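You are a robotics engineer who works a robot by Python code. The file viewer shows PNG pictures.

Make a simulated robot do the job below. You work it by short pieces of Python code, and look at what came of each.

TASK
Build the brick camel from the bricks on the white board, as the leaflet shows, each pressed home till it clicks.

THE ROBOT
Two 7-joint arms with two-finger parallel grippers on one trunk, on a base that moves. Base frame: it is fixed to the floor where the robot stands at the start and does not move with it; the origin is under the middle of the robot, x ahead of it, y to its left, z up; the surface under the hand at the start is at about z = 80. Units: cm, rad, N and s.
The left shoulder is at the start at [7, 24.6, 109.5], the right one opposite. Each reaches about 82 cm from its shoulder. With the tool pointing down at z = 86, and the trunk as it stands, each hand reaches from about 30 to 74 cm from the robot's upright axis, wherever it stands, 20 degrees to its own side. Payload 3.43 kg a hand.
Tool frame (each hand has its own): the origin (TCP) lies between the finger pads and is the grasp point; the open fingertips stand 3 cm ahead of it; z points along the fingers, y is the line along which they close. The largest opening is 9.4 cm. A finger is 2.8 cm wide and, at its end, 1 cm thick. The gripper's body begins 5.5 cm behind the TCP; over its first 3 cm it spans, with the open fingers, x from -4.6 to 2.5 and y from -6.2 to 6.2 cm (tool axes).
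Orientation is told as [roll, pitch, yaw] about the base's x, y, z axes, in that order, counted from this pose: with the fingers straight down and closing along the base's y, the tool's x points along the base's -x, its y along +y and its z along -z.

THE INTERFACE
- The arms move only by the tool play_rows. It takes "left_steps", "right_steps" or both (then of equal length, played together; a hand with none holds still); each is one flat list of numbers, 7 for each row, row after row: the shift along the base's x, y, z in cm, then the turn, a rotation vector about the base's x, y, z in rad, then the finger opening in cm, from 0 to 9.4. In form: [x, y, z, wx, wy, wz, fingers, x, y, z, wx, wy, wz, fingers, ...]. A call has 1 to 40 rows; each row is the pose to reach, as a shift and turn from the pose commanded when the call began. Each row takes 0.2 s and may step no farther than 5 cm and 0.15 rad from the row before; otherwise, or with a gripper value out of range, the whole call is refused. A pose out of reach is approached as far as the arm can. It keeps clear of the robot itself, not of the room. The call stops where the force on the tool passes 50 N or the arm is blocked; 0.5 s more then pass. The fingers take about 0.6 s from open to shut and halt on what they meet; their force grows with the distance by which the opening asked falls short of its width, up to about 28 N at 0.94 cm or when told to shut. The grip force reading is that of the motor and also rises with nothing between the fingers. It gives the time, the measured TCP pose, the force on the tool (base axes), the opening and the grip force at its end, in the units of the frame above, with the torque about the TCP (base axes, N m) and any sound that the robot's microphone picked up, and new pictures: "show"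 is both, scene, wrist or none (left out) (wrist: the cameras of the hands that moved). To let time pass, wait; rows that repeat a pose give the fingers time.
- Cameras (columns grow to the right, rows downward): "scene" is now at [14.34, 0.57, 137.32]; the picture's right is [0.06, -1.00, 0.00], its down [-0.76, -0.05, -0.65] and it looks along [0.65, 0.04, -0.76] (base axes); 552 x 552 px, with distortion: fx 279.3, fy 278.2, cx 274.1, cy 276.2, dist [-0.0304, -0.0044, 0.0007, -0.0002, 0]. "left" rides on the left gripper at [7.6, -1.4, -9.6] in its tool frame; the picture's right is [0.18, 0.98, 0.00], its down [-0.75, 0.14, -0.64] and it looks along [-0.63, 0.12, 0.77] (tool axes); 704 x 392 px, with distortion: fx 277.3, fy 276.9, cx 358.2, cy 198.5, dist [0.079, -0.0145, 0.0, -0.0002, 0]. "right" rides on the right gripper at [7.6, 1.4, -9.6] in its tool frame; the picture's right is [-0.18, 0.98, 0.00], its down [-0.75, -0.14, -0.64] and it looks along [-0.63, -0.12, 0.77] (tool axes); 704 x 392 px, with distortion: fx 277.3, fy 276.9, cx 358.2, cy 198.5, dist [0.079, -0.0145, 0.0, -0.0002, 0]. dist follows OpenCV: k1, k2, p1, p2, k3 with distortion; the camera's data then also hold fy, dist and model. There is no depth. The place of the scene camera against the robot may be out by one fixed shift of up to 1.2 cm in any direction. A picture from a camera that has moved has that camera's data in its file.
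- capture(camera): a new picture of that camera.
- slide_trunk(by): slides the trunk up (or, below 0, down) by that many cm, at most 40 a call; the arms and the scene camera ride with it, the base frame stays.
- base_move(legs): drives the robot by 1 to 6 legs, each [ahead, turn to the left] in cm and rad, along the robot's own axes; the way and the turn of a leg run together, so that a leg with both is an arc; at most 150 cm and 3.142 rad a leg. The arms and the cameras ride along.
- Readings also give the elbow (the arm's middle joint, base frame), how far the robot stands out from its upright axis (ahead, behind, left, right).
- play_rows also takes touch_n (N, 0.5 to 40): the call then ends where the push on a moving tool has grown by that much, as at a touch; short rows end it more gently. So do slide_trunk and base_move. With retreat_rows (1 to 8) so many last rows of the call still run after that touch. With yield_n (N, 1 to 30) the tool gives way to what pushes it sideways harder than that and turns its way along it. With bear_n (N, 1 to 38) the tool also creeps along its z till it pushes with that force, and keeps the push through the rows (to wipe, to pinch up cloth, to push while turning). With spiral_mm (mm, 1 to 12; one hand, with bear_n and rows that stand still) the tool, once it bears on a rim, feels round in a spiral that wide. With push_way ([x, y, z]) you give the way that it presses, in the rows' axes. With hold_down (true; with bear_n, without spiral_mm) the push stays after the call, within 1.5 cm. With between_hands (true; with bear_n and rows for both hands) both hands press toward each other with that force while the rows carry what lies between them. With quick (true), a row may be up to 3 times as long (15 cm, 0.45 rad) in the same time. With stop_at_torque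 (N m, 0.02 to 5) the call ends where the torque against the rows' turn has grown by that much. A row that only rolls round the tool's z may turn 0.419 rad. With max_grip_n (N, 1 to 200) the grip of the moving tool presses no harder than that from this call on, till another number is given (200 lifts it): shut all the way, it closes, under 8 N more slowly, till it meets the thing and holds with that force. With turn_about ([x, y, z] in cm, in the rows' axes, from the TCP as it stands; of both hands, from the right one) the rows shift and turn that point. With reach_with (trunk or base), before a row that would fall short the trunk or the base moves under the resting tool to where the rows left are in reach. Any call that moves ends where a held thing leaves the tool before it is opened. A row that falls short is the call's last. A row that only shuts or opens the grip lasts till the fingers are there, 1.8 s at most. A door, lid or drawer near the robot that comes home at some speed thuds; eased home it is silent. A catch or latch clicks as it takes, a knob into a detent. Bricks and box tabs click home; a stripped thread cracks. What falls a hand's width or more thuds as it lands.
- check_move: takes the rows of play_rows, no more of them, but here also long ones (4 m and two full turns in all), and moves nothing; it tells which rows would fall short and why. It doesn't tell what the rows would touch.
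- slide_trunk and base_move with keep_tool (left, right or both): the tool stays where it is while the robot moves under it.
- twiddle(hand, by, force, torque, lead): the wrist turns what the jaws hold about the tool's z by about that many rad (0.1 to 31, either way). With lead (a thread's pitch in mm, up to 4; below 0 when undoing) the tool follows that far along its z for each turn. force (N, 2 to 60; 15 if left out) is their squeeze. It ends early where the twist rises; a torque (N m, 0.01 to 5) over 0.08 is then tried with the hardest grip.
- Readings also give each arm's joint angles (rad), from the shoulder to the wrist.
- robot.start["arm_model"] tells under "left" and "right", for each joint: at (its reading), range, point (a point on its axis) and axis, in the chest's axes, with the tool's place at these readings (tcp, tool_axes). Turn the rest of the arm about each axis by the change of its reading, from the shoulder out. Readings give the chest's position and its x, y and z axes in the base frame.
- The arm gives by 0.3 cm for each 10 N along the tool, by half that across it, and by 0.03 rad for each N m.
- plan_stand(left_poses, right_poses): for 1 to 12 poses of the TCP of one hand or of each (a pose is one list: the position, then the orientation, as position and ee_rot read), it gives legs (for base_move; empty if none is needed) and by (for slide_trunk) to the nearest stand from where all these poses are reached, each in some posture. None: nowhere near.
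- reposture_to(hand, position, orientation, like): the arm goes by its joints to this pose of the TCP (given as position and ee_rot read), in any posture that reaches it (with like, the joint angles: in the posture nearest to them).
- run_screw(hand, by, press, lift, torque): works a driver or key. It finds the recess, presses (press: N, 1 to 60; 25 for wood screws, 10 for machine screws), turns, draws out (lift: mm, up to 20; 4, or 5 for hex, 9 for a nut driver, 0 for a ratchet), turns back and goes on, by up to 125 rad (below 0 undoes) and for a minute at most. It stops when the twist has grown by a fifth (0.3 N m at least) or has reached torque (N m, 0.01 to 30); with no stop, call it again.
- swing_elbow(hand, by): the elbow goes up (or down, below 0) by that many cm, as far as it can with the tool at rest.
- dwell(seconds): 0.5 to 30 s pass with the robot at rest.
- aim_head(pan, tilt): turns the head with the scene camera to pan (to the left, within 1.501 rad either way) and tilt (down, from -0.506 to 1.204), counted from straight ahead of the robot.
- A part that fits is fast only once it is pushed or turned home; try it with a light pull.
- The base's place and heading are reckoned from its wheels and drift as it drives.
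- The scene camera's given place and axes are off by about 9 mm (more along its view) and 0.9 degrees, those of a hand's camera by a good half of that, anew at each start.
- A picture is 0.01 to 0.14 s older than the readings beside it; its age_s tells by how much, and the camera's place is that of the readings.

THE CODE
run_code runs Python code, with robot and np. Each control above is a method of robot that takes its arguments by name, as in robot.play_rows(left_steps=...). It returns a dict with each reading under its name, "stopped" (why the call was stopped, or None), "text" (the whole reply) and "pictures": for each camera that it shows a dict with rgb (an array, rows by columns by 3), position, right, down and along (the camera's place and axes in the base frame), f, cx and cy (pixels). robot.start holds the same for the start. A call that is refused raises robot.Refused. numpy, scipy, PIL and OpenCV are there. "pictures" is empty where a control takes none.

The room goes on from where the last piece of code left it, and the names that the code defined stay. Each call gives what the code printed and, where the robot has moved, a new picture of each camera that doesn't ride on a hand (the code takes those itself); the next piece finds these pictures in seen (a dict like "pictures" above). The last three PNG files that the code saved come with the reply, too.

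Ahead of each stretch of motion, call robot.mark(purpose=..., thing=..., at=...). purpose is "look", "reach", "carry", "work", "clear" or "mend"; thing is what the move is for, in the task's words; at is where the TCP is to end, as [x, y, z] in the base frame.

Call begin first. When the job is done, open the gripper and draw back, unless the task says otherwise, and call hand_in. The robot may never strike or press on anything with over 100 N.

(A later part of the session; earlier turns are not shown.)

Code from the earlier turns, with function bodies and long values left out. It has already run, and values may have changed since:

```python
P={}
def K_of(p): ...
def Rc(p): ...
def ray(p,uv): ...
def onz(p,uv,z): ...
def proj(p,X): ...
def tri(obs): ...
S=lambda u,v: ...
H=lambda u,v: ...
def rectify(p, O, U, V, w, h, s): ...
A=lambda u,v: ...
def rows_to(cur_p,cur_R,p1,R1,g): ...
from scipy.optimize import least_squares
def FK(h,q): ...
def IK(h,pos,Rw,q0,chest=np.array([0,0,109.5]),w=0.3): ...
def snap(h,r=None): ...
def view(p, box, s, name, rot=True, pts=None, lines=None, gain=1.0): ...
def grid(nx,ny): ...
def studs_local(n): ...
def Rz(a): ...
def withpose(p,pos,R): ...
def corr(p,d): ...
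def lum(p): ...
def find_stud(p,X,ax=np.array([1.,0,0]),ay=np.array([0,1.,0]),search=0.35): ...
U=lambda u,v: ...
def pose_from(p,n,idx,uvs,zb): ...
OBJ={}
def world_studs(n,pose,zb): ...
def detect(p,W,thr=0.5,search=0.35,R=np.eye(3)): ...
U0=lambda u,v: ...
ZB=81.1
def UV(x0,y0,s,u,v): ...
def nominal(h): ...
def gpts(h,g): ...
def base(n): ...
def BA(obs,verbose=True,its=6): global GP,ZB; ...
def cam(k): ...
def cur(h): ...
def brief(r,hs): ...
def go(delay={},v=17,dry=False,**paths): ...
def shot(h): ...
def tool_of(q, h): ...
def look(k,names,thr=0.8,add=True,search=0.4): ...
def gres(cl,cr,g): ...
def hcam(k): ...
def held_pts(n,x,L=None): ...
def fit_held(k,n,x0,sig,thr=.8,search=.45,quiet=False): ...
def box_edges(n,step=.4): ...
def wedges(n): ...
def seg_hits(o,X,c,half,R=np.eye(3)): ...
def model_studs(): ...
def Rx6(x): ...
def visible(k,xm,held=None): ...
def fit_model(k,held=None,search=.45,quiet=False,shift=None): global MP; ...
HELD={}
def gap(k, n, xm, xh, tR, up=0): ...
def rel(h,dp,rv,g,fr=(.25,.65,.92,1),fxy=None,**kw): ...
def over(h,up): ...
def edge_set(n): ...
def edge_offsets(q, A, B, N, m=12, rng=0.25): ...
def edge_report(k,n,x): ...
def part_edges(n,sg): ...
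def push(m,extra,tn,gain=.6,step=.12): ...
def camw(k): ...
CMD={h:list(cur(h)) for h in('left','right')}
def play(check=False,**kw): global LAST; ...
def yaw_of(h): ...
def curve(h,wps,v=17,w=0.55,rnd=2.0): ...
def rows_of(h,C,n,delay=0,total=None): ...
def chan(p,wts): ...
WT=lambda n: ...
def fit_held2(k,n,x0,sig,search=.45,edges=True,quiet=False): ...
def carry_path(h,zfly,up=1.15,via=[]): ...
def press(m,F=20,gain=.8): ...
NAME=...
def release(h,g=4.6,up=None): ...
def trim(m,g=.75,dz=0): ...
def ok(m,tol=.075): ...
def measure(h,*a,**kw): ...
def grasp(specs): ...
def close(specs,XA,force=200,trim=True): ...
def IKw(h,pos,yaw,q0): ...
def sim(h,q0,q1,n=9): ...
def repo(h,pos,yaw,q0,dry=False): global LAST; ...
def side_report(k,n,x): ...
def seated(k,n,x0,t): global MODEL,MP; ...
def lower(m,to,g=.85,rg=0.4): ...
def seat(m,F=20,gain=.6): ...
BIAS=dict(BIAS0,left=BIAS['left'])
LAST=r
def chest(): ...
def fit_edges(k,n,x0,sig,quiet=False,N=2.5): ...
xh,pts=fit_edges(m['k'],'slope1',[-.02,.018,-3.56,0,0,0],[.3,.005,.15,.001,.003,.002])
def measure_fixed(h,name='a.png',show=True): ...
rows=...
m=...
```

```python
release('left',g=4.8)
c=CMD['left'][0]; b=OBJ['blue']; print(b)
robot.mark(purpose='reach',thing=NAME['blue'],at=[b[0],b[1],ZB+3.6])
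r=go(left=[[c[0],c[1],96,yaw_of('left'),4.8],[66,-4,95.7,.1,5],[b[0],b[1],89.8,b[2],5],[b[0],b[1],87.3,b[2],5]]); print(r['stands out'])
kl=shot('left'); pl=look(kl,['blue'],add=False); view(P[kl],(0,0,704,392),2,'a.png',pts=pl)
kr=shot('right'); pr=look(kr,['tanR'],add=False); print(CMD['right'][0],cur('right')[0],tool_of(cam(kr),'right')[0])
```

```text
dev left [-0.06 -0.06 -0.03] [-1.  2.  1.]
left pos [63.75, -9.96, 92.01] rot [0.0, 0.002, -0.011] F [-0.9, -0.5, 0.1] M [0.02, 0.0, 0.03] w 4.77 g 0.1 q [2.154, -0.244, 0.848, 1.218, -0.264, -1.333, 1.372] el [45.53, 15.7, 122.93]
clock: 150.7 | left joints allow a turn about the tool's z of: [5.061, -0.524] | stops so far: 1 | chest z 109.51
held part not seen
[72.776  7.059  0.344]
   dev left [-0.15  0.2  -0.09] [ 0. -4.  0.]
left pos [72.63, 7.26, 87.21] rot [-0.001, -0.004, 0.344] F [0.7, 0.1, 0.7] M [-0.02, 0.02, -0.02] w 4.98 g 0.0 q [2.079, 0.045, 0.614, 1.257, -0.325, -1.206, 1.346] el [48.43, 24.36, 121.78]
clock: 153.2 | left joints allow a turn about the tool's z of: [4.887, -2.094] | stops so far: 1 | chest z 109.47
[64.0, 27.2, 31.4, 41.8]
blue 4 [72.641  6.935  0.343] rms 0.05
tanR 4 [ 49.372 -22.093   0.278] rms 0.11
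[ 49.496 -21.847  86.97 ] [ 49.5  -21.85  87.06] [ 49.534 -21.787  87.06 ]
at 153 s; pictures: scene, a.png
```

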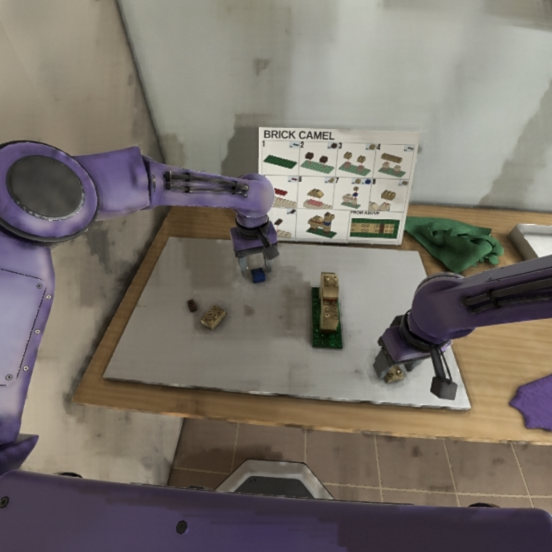

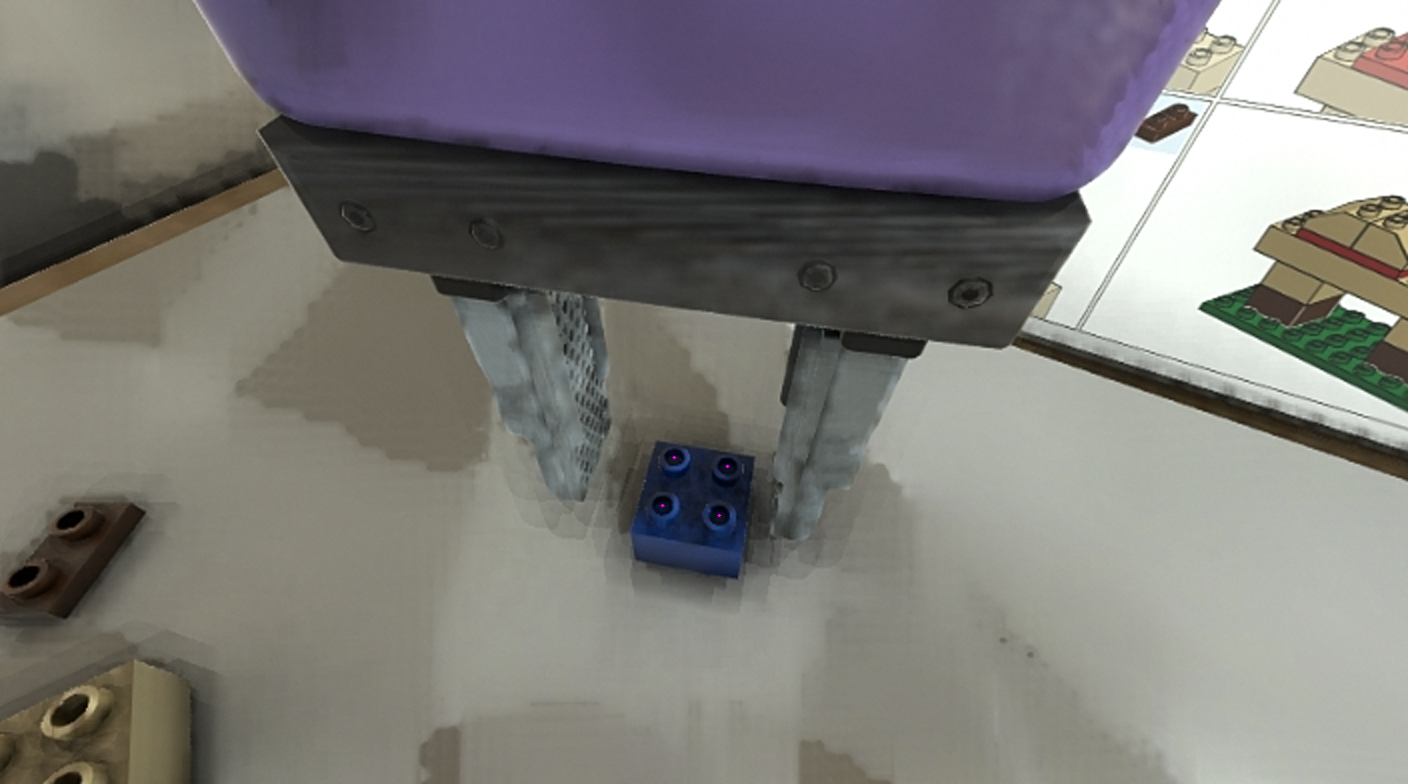

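```python
SP=dict(left=('blue',kl,3.65,0),right=('tanR',kr,3.65,0))
XA=grasp(SP); close(SP,XA)
for h in('left','right'):
    n,x=HELD[h]; k=[k_ for k_ in P if k_[0]==h[0] and '_r' in P[k_]][-1]; fit_edges(k,n,x,[.3,.005,.2,.001,.002,.002])
good=all(2.95<LAST[h+'_gripper_width']<3.2 and HELD[h][1][2]<-3.3 for h in HELD); print(good)
```

```text
dev left [-0.04  0.    0.01] [ 2. -2.  1.]
   dev right [0.2  0.   0.06] [-4.  2.  2.]
left pos [72.6, 6.94, 85.12] rot [0.001, -0.002, 0.344] F [-0.3, -0.1, 0.1] M [0.04, 0.05, 0.0] w 4.98 g 0.1 q [2.035, 0.026, 0.599, 1.234, -0.339, -1.169, 1.333] el [48.45, 23.68, 120.1]
right pos [49.57, -22.09, 85.17] rot [-0.003, 0.003, 0.28] F [0.6, 0.8, 0.3] M [0.0, 0.0, -0.01] w 4.94 g 0.0 q [2.684, 0.351, 0.178, 2.402, -0.777, -0.583, 0.747] el [36.61, -34.19, 132.81]
clock: 154.4 | left joints allow a turn about the tool's z of: [4.887, -2.094] | right joints allow a turn about the tool's z of: [3.665, -4.363] | stops so far: 1 | chest z 109.47
held blue 4 [-0.126 -0.064 -3.66   0.001  0.002  0.005] sd [0.02  0.032 0.002] rms 0.11 edges [ 0.1 -0.1  0.1  0.1  0.1  0.1]
held tanR 4 [-0.105  0.054 -3.764  0.003 -0.004 -0.003] sd [0.029 0.038 0.002] rms 0.12 edges [ 1.6  0.5 -0.5 -0.4  0.2 -0.1]
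   dev left [-0.02 -0.02 -0.  ] [ 1. -1.  3.]
   dev right [ 0.15 -0.02  0.01] [-3.  2.  1.]
left pos [72.61, 6.92, 85.11] rot [0.001, -0.002, 0.346] F [0.3, -0.1, -0.1] M [-0.03, 0.0, 0.07] w 3.04 g 28.3 q [2.035, 0.024, 0.599, 1.23, -0.339, -1.171, 1.333] el [48.45, 23.68, 120.1]
right pos [49.57, -22.11, 85.14] rot [-0.003, 0.003, 0.28] F [0.2, 0.3, -0.2] M [0.02, 0.01, -0.02] w 3.04 g 27.8 q [2.684, 0.349, 0.176, 2.402, -0.778, -0.581, 0.745] el [36.47, -34.16, 132.69]
clock: 155.4 | left joints allow a turn about the tool's z of: [4.887, -2.094] | right joints allow a turn about the tool's z of: [3.665, -4.363] | stops so far: 1 | chest z 109.47
held blue 4 [-0.133  0.006 -3.662  0.001  0.004  0.003] sd [0.024 0.037 0.004] rms 0.21 edges [-0.   0.1  0.1  0.   0.2 -0. ]
held tanR 4 [-0.286  0.043 -3.472 -0.     0.03   0.002] sd [0.061 0.068 0.008] rms 0.32 edges [ 1.1  0.6 -0.2 -0.6 -0.1 -0.1]
held by edges blue [-0.145  0.006 -3.653  0.001  0.004  0.003] [-0.2  1.7  0.  -0.1  0.1 -0.1]
held by edges tanR [-0.33   0.043 -3.411 -0.     0.032  0.002] [ 1.   0.4 -0.3 -0.6  0.1  0. ]
True
at 155 s; pictures: scene, b.png, c.png
```

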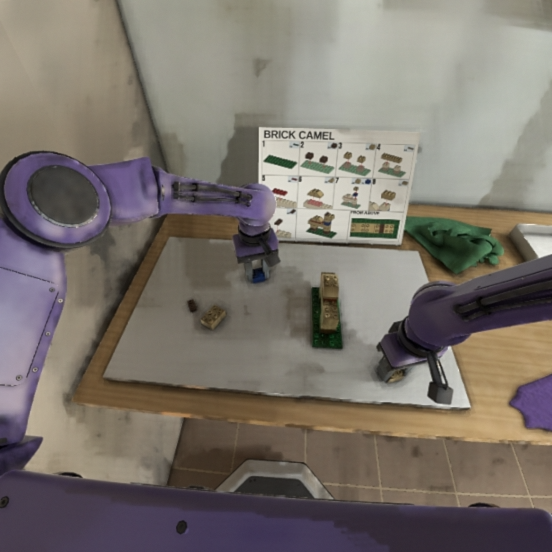

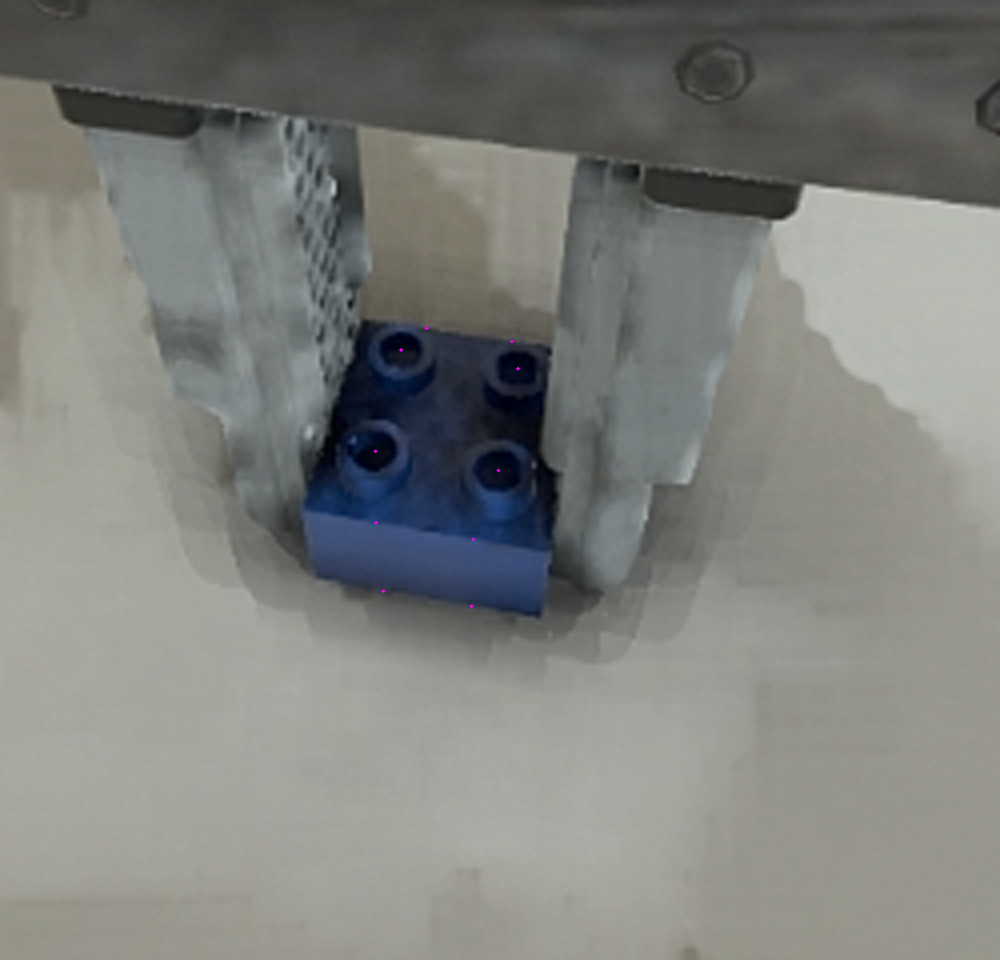

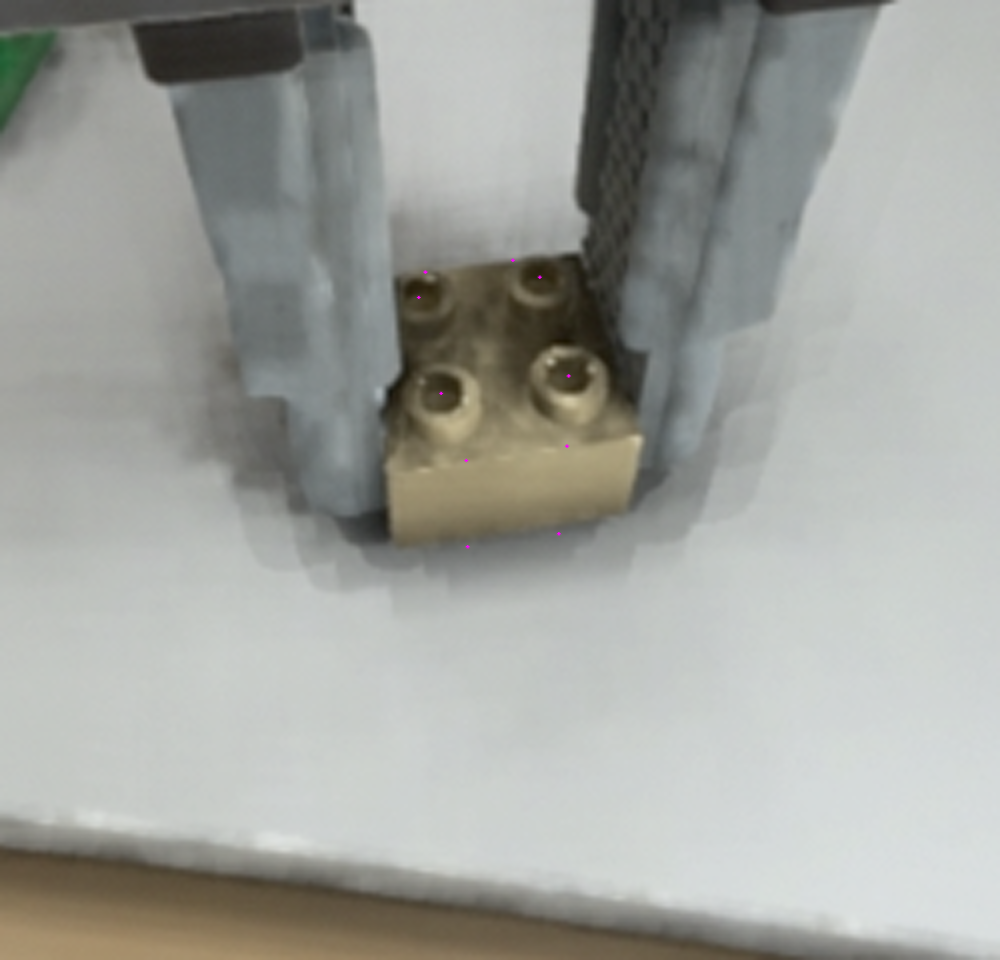

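```python
HELD['right']=('tanR',np.array([-.105,0,-3.76,.002,0,0]))
BIAS['left']=np.array([.02,.005,-.04]); MP=np.array([62.25,-9.93,-.011])
robot.mark(purpose='carry',thing=NAME['blue'],at=[float(a) for a in over('left',0)[:3]])
c=CMD['right'][0]; cl=CMD['left'][0]; t=over('left',1.3); print(t)
r=go(left=[[cl[0],cl[1],88.5,yaw_of('left'),1.5],[60.5,-3.5,95,.05,1.5],[t[0],t[1],94.9,t[3],1.5],t],right=[[c[0],c[1],88.5,yaw_of('right'),1.5],[54,-26,96,.05,1.5]]); print(r['stands out'])
k=shot('right'); x,_=fit_held2(k,'tanR',HELD['right'][1],[.3,.05,.2,.003,.005,.004]); x2,pts=fit_edges(k,'tanR',x,[.3,.005,.2,.001,.003,.002]); view(P[k],(230,120,480,360),4,'b.png',pts=pts,gain=1.3)
m=measure('left')
```

```text
[np.float64(59.18308943823255), np.float64(-9.901849585368929), np.float64(92.82274698791797), np.float64(-0.011), 1.5]
   dev left [ 0.28 -0.1   0.02] [-2.  2. -1.]
   dev right [ 0.09 -0.08  0.07] [5. 1. 4.]
left pos [59.46, -10.0, 92.84] rot [-0.002, 0.002, -0.012] F [-0.1, 0.5, 0.1] M [-0.02, 0.01, 0.0] w 3.04 g 28.4 q [2.26, -0.206, 0.892, 1.415, -0.284, -1.253, 1.44] el [44.37, 16.58, 125.96]
right pos [54.09, -26.08, 96.07] rot [0.005, 0.001, 0.054] F [-0.7, -0.4, -0.3] M [-0.01, 0.02, -0.02] w 3.04 g 28.0 q [2.964, 0.51, 0.129, 2.241, -0.403, -1.047, 0.75] el [29.19, -38.31, 134.11]
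clock: 158.1 | left joints allow a turn about the tool's z of: [5.411, -0.524] | right joints allow a turn about the tool's z of: [2.269, -4.538] | stops so far: 1 | chest z 109.55
[50.3, 27.2, 31.0, 45.6]
held tanR 4 [-0.062 -0.002 -3.695  0.002  0.001  0.001] sd [0.025 0.037 0.003] rms 0.87 edges [-0.  -0.   0.1 -0.1  0.1  0.1]
held by edges tanR [-0.047 -0.002 -3.723  0.002  0.001  0.   ] [ 0.   0.   0.1 -0.1  0.  -0. ]
held blue 4 [-0.135  0.01  -3.654  0.001  0.004  0.002] sd [0.021 0.039 0.004] rms 0.13 edges [ 0.  -0.  -0.1  0.1  0.5 -0.3]
model 12 of 12 [  2.662   0.179 -11.373   0.005  -0.001  -0.001] rms 0.1 world [62.227 -9.914 81.447] -0.012
to seat: part [-0.409  0.142 -1.321] turn [ 0.003 -0.005 -0.003]
   less bias [-0.429  0.137 -1.281]
at 158 s; pictures: scene, b.png, a.png
```

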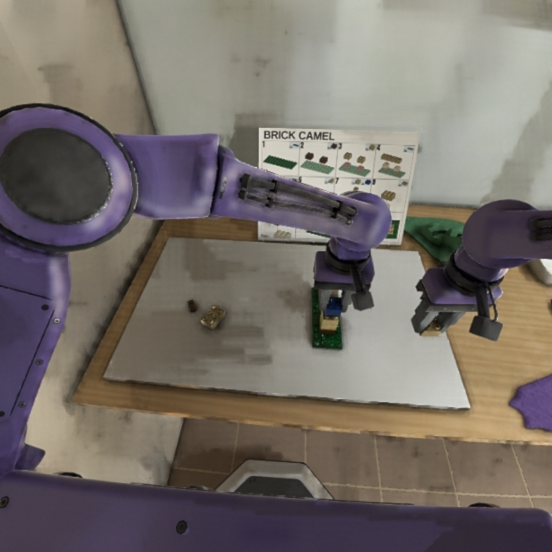

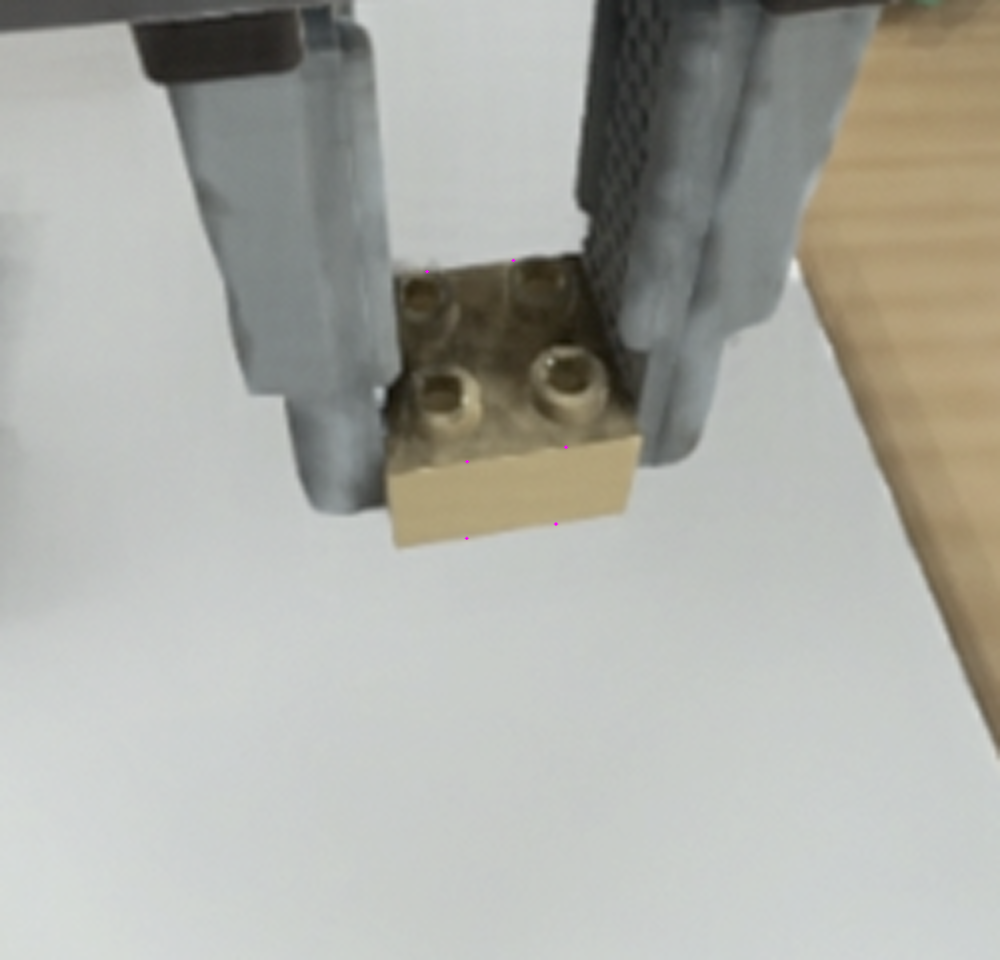

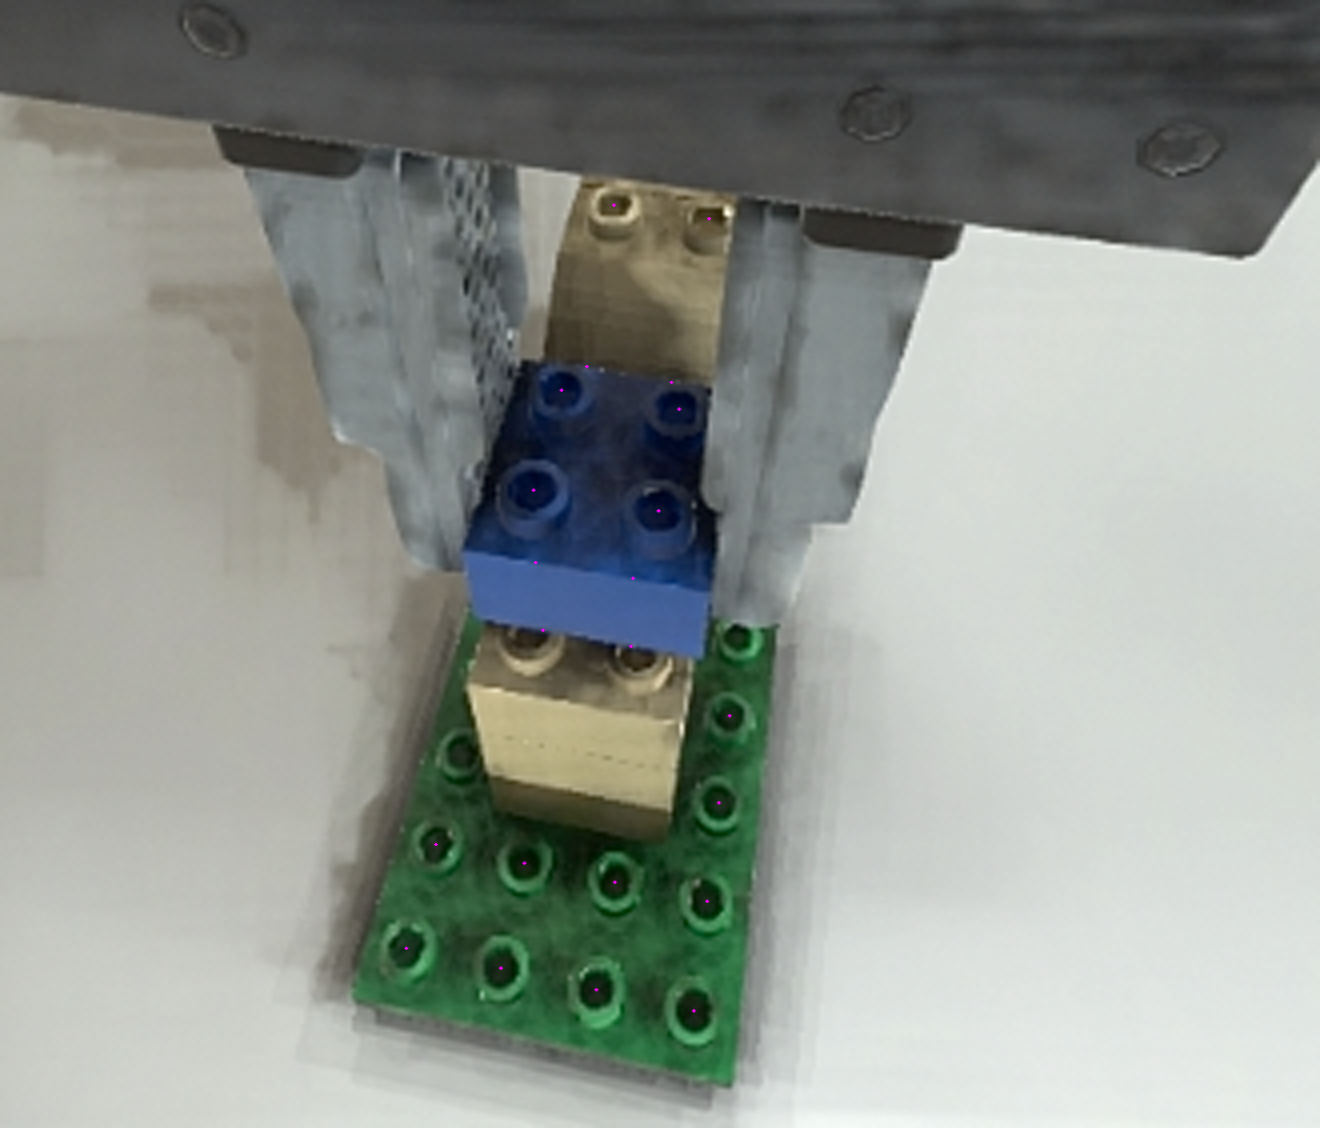

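```python
import inspect
HELD['right']=('tanR',np.array(x2)); print(HELD['right'])
robot.mark(purpose='carry',thing=NAME['blue'],at=[float(a) for a in over('left',.6)[:3]])
lower(m,.6,g=.65)
m=measure('left')
```

```text
('tanR', array([-0.047, -0.002, -3.723,  0.002,  0.001,  0.   ]))
   dev left [ 0.18 -0.01 -0.02] [-1.  2. -1.]
left pos [59.15, -9.85, 92.13] rot [-0.002, 0.002, -0.012] F [0.2, -1.0, 0.6] M [0.03, 0.0, 0.0] w 3.04 g 28.2 q [2.262, -0.208, 0.887, 1.44, -0.295, -1.227, 1.442] el [44.2, 16.49, 126.02]
clock: 159.1 | left joints allow a turn about the tool's z of: [5.411, -0.524] | stops so far: 1 | chest z 109.55
held blue 4 [-0.139  0.006 -3.642  0.001  0.003  0.003] sd [0.023 0.046 0.005] rms 0.14 edges [ 0.  -0.  -0.1  0.1]
model 11 of 11 [  3.088   0.023 -10.723   0.003  -0.002  -0.001] rms 0.12 world [62.231 -9.866 81.506] -0.014
to seat: part [ 0.013  0.002 -0.687] turn [ 0.002 -0.005 -0.004]
   less bias [-0.007 -0.003 -0.647]
at 159 s; pictures: scene, a.png
```

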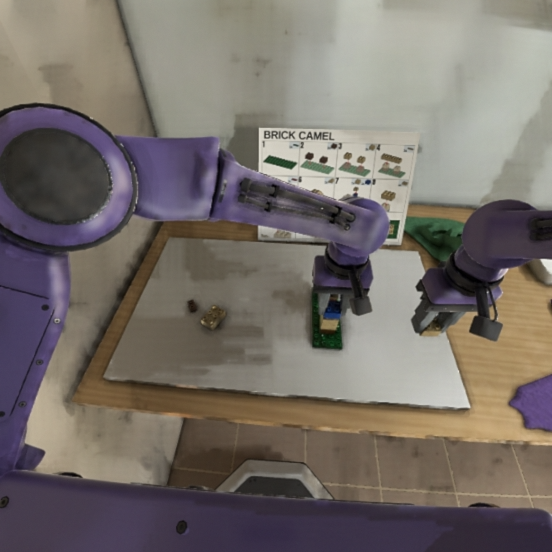

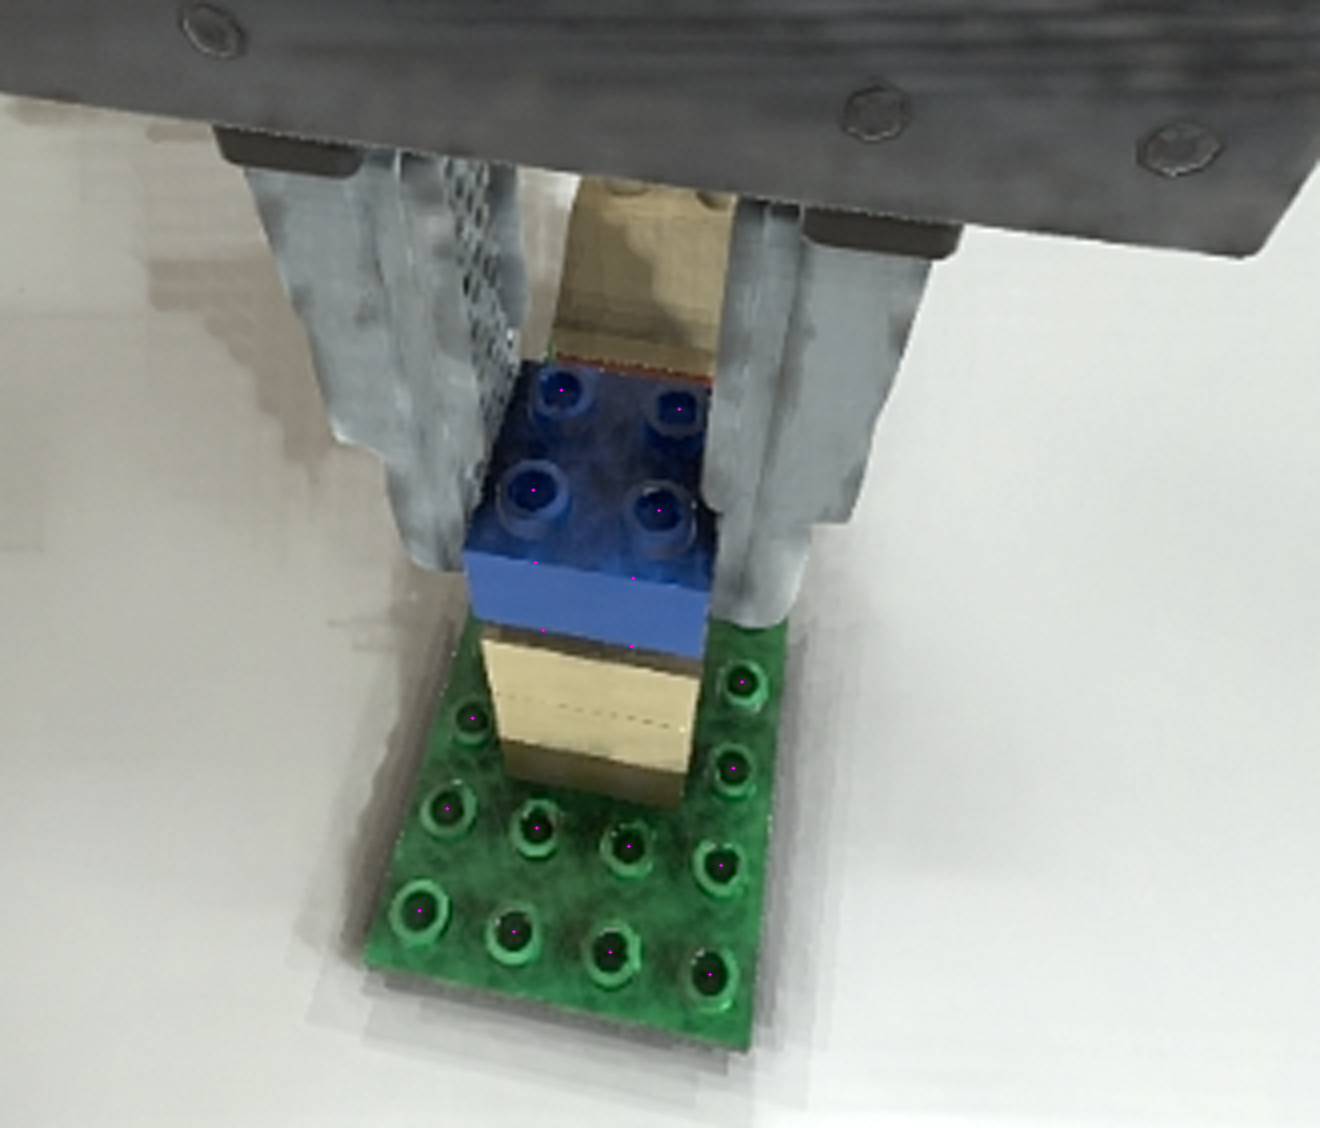

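```python
r=press(m,F=20,gain=.4); print(r['text'][-600:])
```

```text
dev left [ 0.06 -0.05  0.89] [-2. -5.  1.]
left pos [59.07, -9.89, 91.49] rot [-0.003, -0.004, -0.01] F [1.7, -0.6, 18.8] M [0.11, 0.1, -0.02] w 3.04 g 28.0 q [2.253, -0.215, 0.874, 1.44, -0.305, -1.203, 1.435] el [44.38, 16.3, 125.72]
clock: 161.0 | left joints allow a turn about the tool's z of: [5.411, -0.524] | heard: click | stops so far: 1 | chest z 109.67
054]
right_contact_force: [-0.3, 0.8, -0.7]
right_moment: [0.01, 0.04, -0.01]
right_gripper_width: 3.06
right_gripper_force: 27.9
right_joint angles: [2.962, 0.51, 0.129, 2.243, -0.405, -1.045, 0.75]
right_elbow: [29.11, -38.32, 134.19]
left joints allow a turn about the tool's z of: [5.411, -0.524]
trunk travel left (down, up): [-67.6, 16.4]
robot x, y, heading: [14.95, -0.14, 0.004]
stands out: [49.8, 27.2, 31.1, 45.6]
chest position: [14.39, 0.04, 109.67]
chest axes: [[1.0, 0.0038, 0.0013], [-0.0038, 1.0, 0.0], [-0.0013, 0.0, 1.0]]
head pan, tilt: [0.063, 0.866]
heard: click
stops so far: 1
at 161 s; pictures: scene
```

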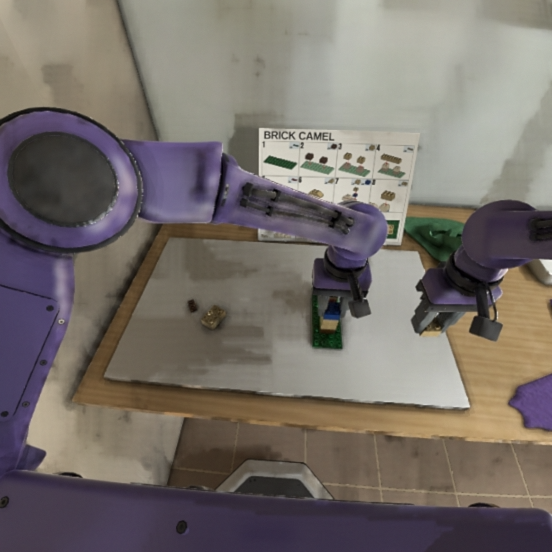

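```python
k=release('left',g=4.8)
view(P[k],(190,110,520,392),3,'a.png',gain=1.3)
b=OBJ['head']; hp=np.array([b[0],b[1],0])+Rz(b[2])@[.8,0,0]; print(hp, cur('left'))
repo('left',[hp[0],hp[1],91.0],b[2],[2.55,0,.15,1.8,.1,-.9,1.3],dry=True)
```

```text
dev left [-0.    0.09 -0.05] [-1. -5.  1.]
left pos [59.01, -9.75, 91.52] rot [-0.002, -0.004, -0.01] F [0.0, 0.2, 0.2] M [-0.01, 0.01, 0.01] w 4.87 g 0.0 q [2.26, -0.213, 0.874, 1.449, -0.304, -1.199, 1.435] el [44.22, 16.49, 125.98]
clock: 162.0 | left joints allow a turn about the tool's z of: [5.411, -0.524] | stops so far: 1 | chest z 109.62
held blue 4 [-0.131 -0.11  -3.526 -0.002 -0.002 -0.   ] sd [0.025 0.044 0.004] rms 0.24 edges [-0.   0.1  0.   0.  -1.5 -0. ]
model 14 of 14 [  3.107  -0.04  -10.052   0.007   0.001  -0.002] rms 0.22 world [62.193 -9.893 81.429] -0.012
seat check [ 0.045  0.032 -0.123]
[60.51  15.495  0.   ] (array([59.01, -9.75, 91.52]), Rotation.from_matrix(array([[ 1.   ,  0.01 , -0.004],
                            [-0.01 ,  1.   ,  0.002],
                            [ 0.004, -0.002,  1.   ]])))
aim [ 2.537  0.249  0.427  1.94  -0.372 -0.94   0.426] 0.0 [ 39.554  30.64  131.423]
   [58.7 -9.7 91.6] [ 0. -0. -1.] elbow [ 43.9  16.4 125.9]
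   [60.1 -6.3 91.6] [ 0.02  0.01 -1.  ] elbow [ 43.8  18.1 126.8]
   [61.2 -2.9 91.7] [ 0.03  0.02 -1.  ] elbow [ 43.5  19.9 127.8]
   [62.   0.5 91.7] [ 0.03  0.03 -1.  ] elbow [ 43.1  21.6 128.6]
   [62.4  3.9 91.7] [ 0.03  0.04 -1.  ] elbow [ 42.6  23.4 129.4]
   [62.4  7.1 91.7] [ 0.03  0.04 -1.  ] elbow [ 42.   25.2 130. ]
   [62.1 10.2 91.5] [ 0.02  0.03 -1.  ] elbow [ 41.2  27.  130.6]
   [61.5 13.  91.3] [ 0.01  0.02 -1.  ] elbow [ 40.4  28.9 131.1]
   [60.5 15.5 91. ] [-0.  0. -1.] elbow [ 39.6  30.6 131.4]
at 162 s; pictures: scene, a.png
```

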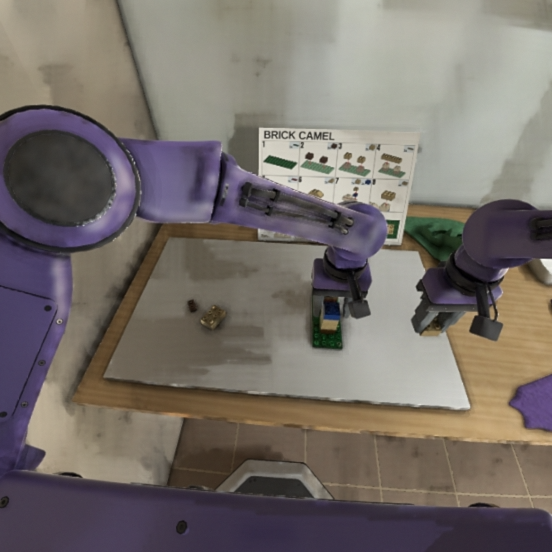

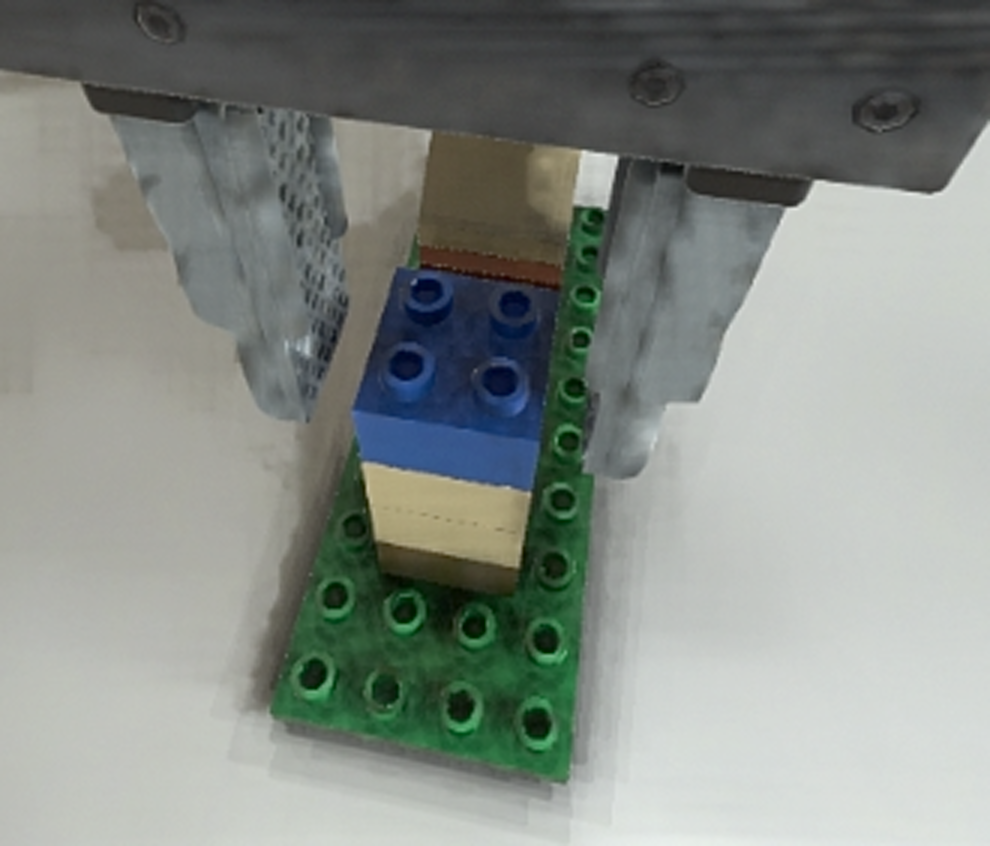

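```python
robot.mark(purpose='clear',thing=NAME['blue'],at=[59.0,-9.75,95.6])
go(left=[[59.0,-9.75,95.6,-0.012,5.2]])
robot.mark(purpose='reach',thing=NAME['head'],at=[float(hp[0]),float(hp[1]),89.8])
repo('left',[hp[0],hp[1],89.8],b[2],[2.55,0,.15,1.8,.1,-.9,1.3])
kh=shot('left'); pts=look(kh,['head','ear'],add=False)
view(P[kh],(130,60,600,392),3,'a.png',pts=pts,gain=1.2)
```

```text
dev left [-0.02  0.17 -0.05] [0. 3. 2.]
left pos [58.98, -9.58, 95.55] rot [0.0, 0.003, -0.01] F [0.2, 0.0, 0.4] M [0.03, 0.0, 0.02] w 5.14 g 0.1 q [2.314, -0.178, 0.92, 1.433, -0.241, -1.312, 1.457] el [43.67, 17.62, 127.41]
clock: 163.5 | left joints allow a turn about the tool's z of: [5.585, -0.524] | stops so far: 1 | chest z 109.65
aim [ 2.51   0.239  0.419  1.94  -0.395 -0.905  0.425] 0.0 [ 40.172  30.372 130.992]
left pos [60.61, 15.43, 89.74] rot [0.0, 0.001, -0.512] F [-0.7, 0.0, 0.3] M [0.0, -0.02, 0.04] w 5.14 g 0.0 q [2.52, 0.236, 0.417, 1.953, -0.394, -0.901, 0.429] el [39.92, 30.47, 130.87]
clock: 165.3 | stops so far: 1 | chest z 109.59
[52.0, 27.2, 36.8, 45.6]
head 6 [59.68  15.693 -0.502] rms 0.14
ear 2 [62.831 21.577 -1.058] rms 0.02
at 165 s; pictures: scene, a.png
```

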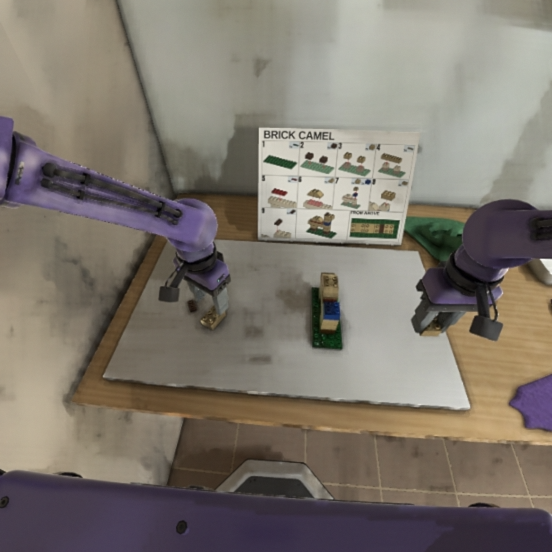

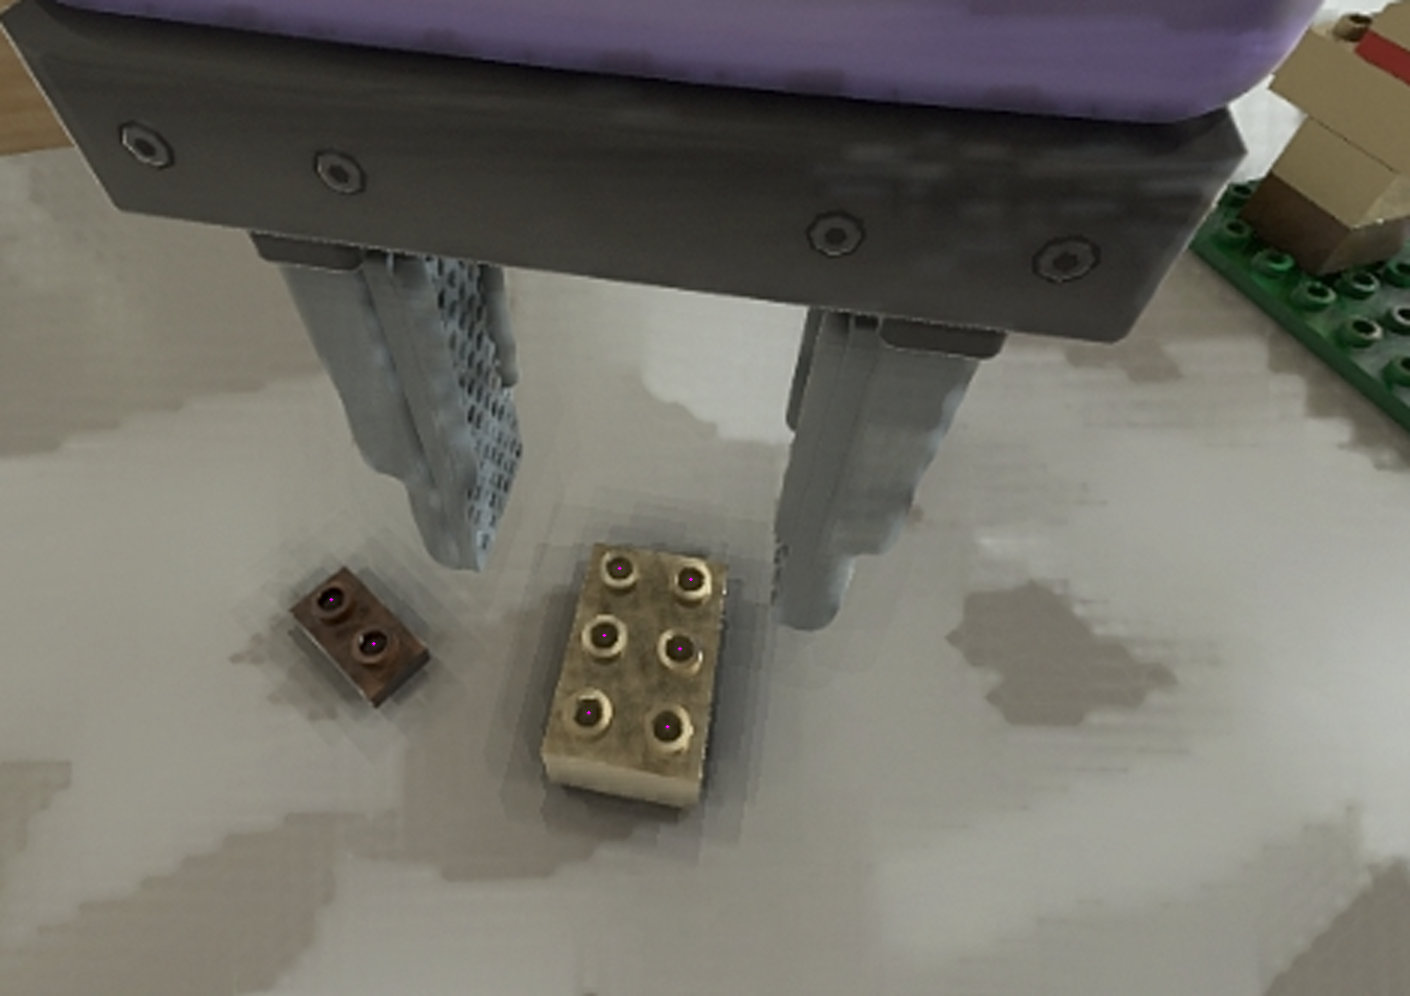

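```python
sp={'left':('head',kh,3.6,0)}
b=OBJ['head']; hp=np.array([b[0],b[1],0])+Rz(b[2])@[.8,0,0]
robot.mark(purpose='reach',thing=NAME['head'],at=[float(hp[0]),float(hp[1]),float(ZB+3.6)])
XA=grasp(sp); print(XA)
xa=XA['left']
if abs(xa[0]+.8)<.5 and abs(xa[1])<.6 and -4.0<xa[2]<-3.3: close(sp,XA,force=200)
```

```text
dev left [ 0.06  0.25 -0.27] [ 0. -1. -2.]
left pos [60.44, 15.56, 84.79] rot [0.001, -0.001, -0.504] F [0.3, -0.4, 0.2] M [-0.02, 0.02, -0.01] w 5.14 g 0.2 q [2.412, 0.18, 0.38, 1.941, -0.468, -0.756, 0.422] el [42.64, 28.62, 129.22]
clock: 166.6 | left joints allow a turn about the tool's z of: [4.014, -2.269] | stops so far: 1 | chest z 109.59
held head 6 [-0.716 -0.123 -3.454 -0.001 -0.001 -0.   ] sd [0.013 0.022 0.002] rms 0.14 edges [-0.   0.1 -0.   0.1  0.1  0. ]
{'left': array([-0.716, -0.123, -3.454, -0.001, -0.001, -0.   ])}
   dev left [ 0.06  0.18 -0.23] [ 0. -1. -1.]
left pos [60.46, 15.55, 84.76] rot [0.001, -0.001, -0.504] F [0.2, -0.3, 0.9] M [0.03, 0.0, 0.01] w 3.08 g 28.0 q [2.41, 0.18, 0.38, 1.941, -0.466, -0.756, 0.422] el [42.64, 28.62, 129.22]
clock: 167.7 | left joints allow a turn about the tool's z of: [4.014, -2.269] | stops so far: 1 | chest z 109.59
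held head 6 [-0.714  0.02  -3.472  0.001  0.011 -0.001] sd [0.019 0.047 0.005] rms 0.42 edges [-0.1 -0.1  0.3  0.3  1.8  0.9]
at 168 s; pictures: scene, b.png
```

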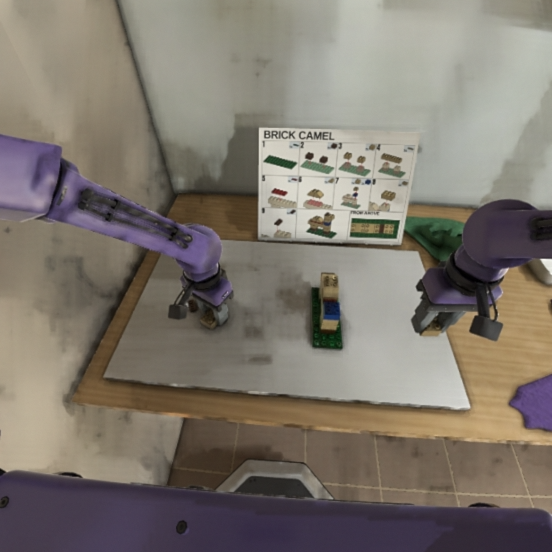

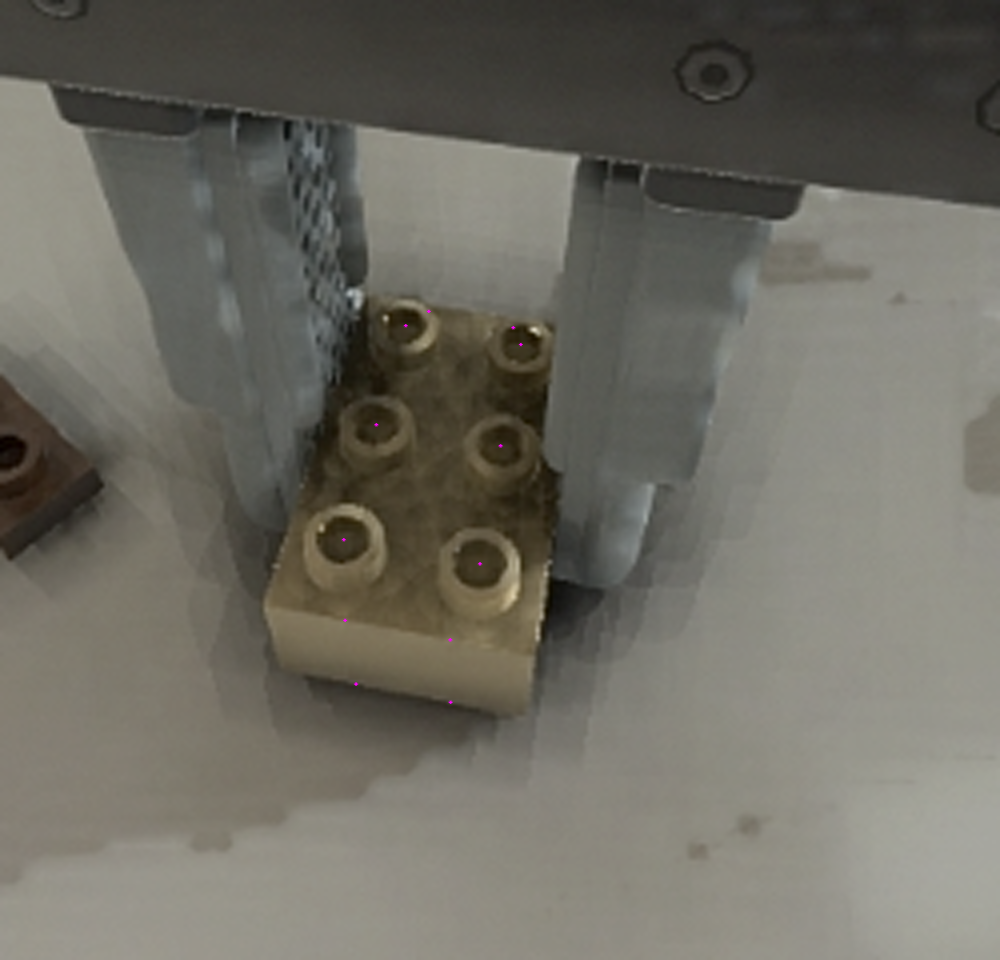

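```python
HELD['left']=('head',np.array([-0.716,0.0,-3.45,0.0,0.0,0.0]))
BIAS['right']=np.zeros(3)
t=over('right',1.3); print(t)
robot.mark(purpose='carry',thing=NAME['tanR'],at=[float(a) for a in t[:3]])
lp=cur('left')[0]
go(left=[[lp[0],lp[1]-.2,90.5,-0.503,1.5]],right=[[t[0]-.6,t[1]-2.5,t[2]+.9,t[3],1.5],t])
m=measure_fixed('right')
k=shot('left'); xe,p=fit_edges(k,'head',HELD['left'][1],[.3,.005,.2,.001,.003,.002]); xs,p2=fit_held2(k,'head',HELD['left'][1],[.3,.04,.06,.004,.008,.004])
view(P[k],(230,120,480,360),4,'b.png',pts=p2,gain=1.3)
```

```text
[np.float64(59.0400874878703), np.float64(-9.852877698701022), np.float64(94.80327450331663), np.float64(-0.012199750059738348), 1.5]
   dev left [ 0.11 -0.22  0.07] [ 0. -1. -1.]
   dev right [-0.05  0.06  0.02] [-4.  6.  0.]
left pos [60.57, 15.13, 90.57] rot [0.001, -0.001, -0.504] F [0.1, -0.4, -0.4] M [-0.01, 0.02, 0.02] w 3.08 g 28.3 q [2.539, 0.222, 0.421, 1.948, -0.358, -0.913, 0.428] el [39.84, 29.63, 131.6]
right pos [58.99, -9.79, 94.82] rot [-0.004, 0.006, -0.012] F [-0.4, 0.2, -0.4] M [0.02, 0.01, -0.01] w 3.06 g 27.8 q [2.637, 0.124, 0.517, 1.937, -0.185, -1.011, 1.011] el [38.31, -26.72, 133.63]
clock: 169.7 | left joints allow a turn about the tool's z of: [4.189, -2.443] | right joints allow a turn about the tool's z of: [1.92, -5.411] | stops so far: 1 | chest z 109.63
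held by edges tanR [-0.06  -0.002 -3.723  0.002  0.002  0.   ] [ 0.3  0.2 -0.1 -0.3 -0.2  0.1]
model 14 of 15 [  3.25   -0.076 -13.405   0.008  -0.002   0.001] rms 0.23 world [62.062 -9.785 81.496] -0.011
to seat [ 0.073 -0.153 -1.368] turn [ 0.006 -0.003  0.001]
held by edges head [-0.733 -0.    -3.377  0.    -0.    -0.   ] [-0.   0.   0.  -0.   0.1 -0.1]
held head 4 [-0.734  0.002 -3.372  0.     0.001 -0.001] sd [0.021 0.032 0.004] rms 0.51 edges [-0.   0.   0.1  0.1  0.1 -0. ]
at 170 s; pictures: scene, a.png, b.png
```

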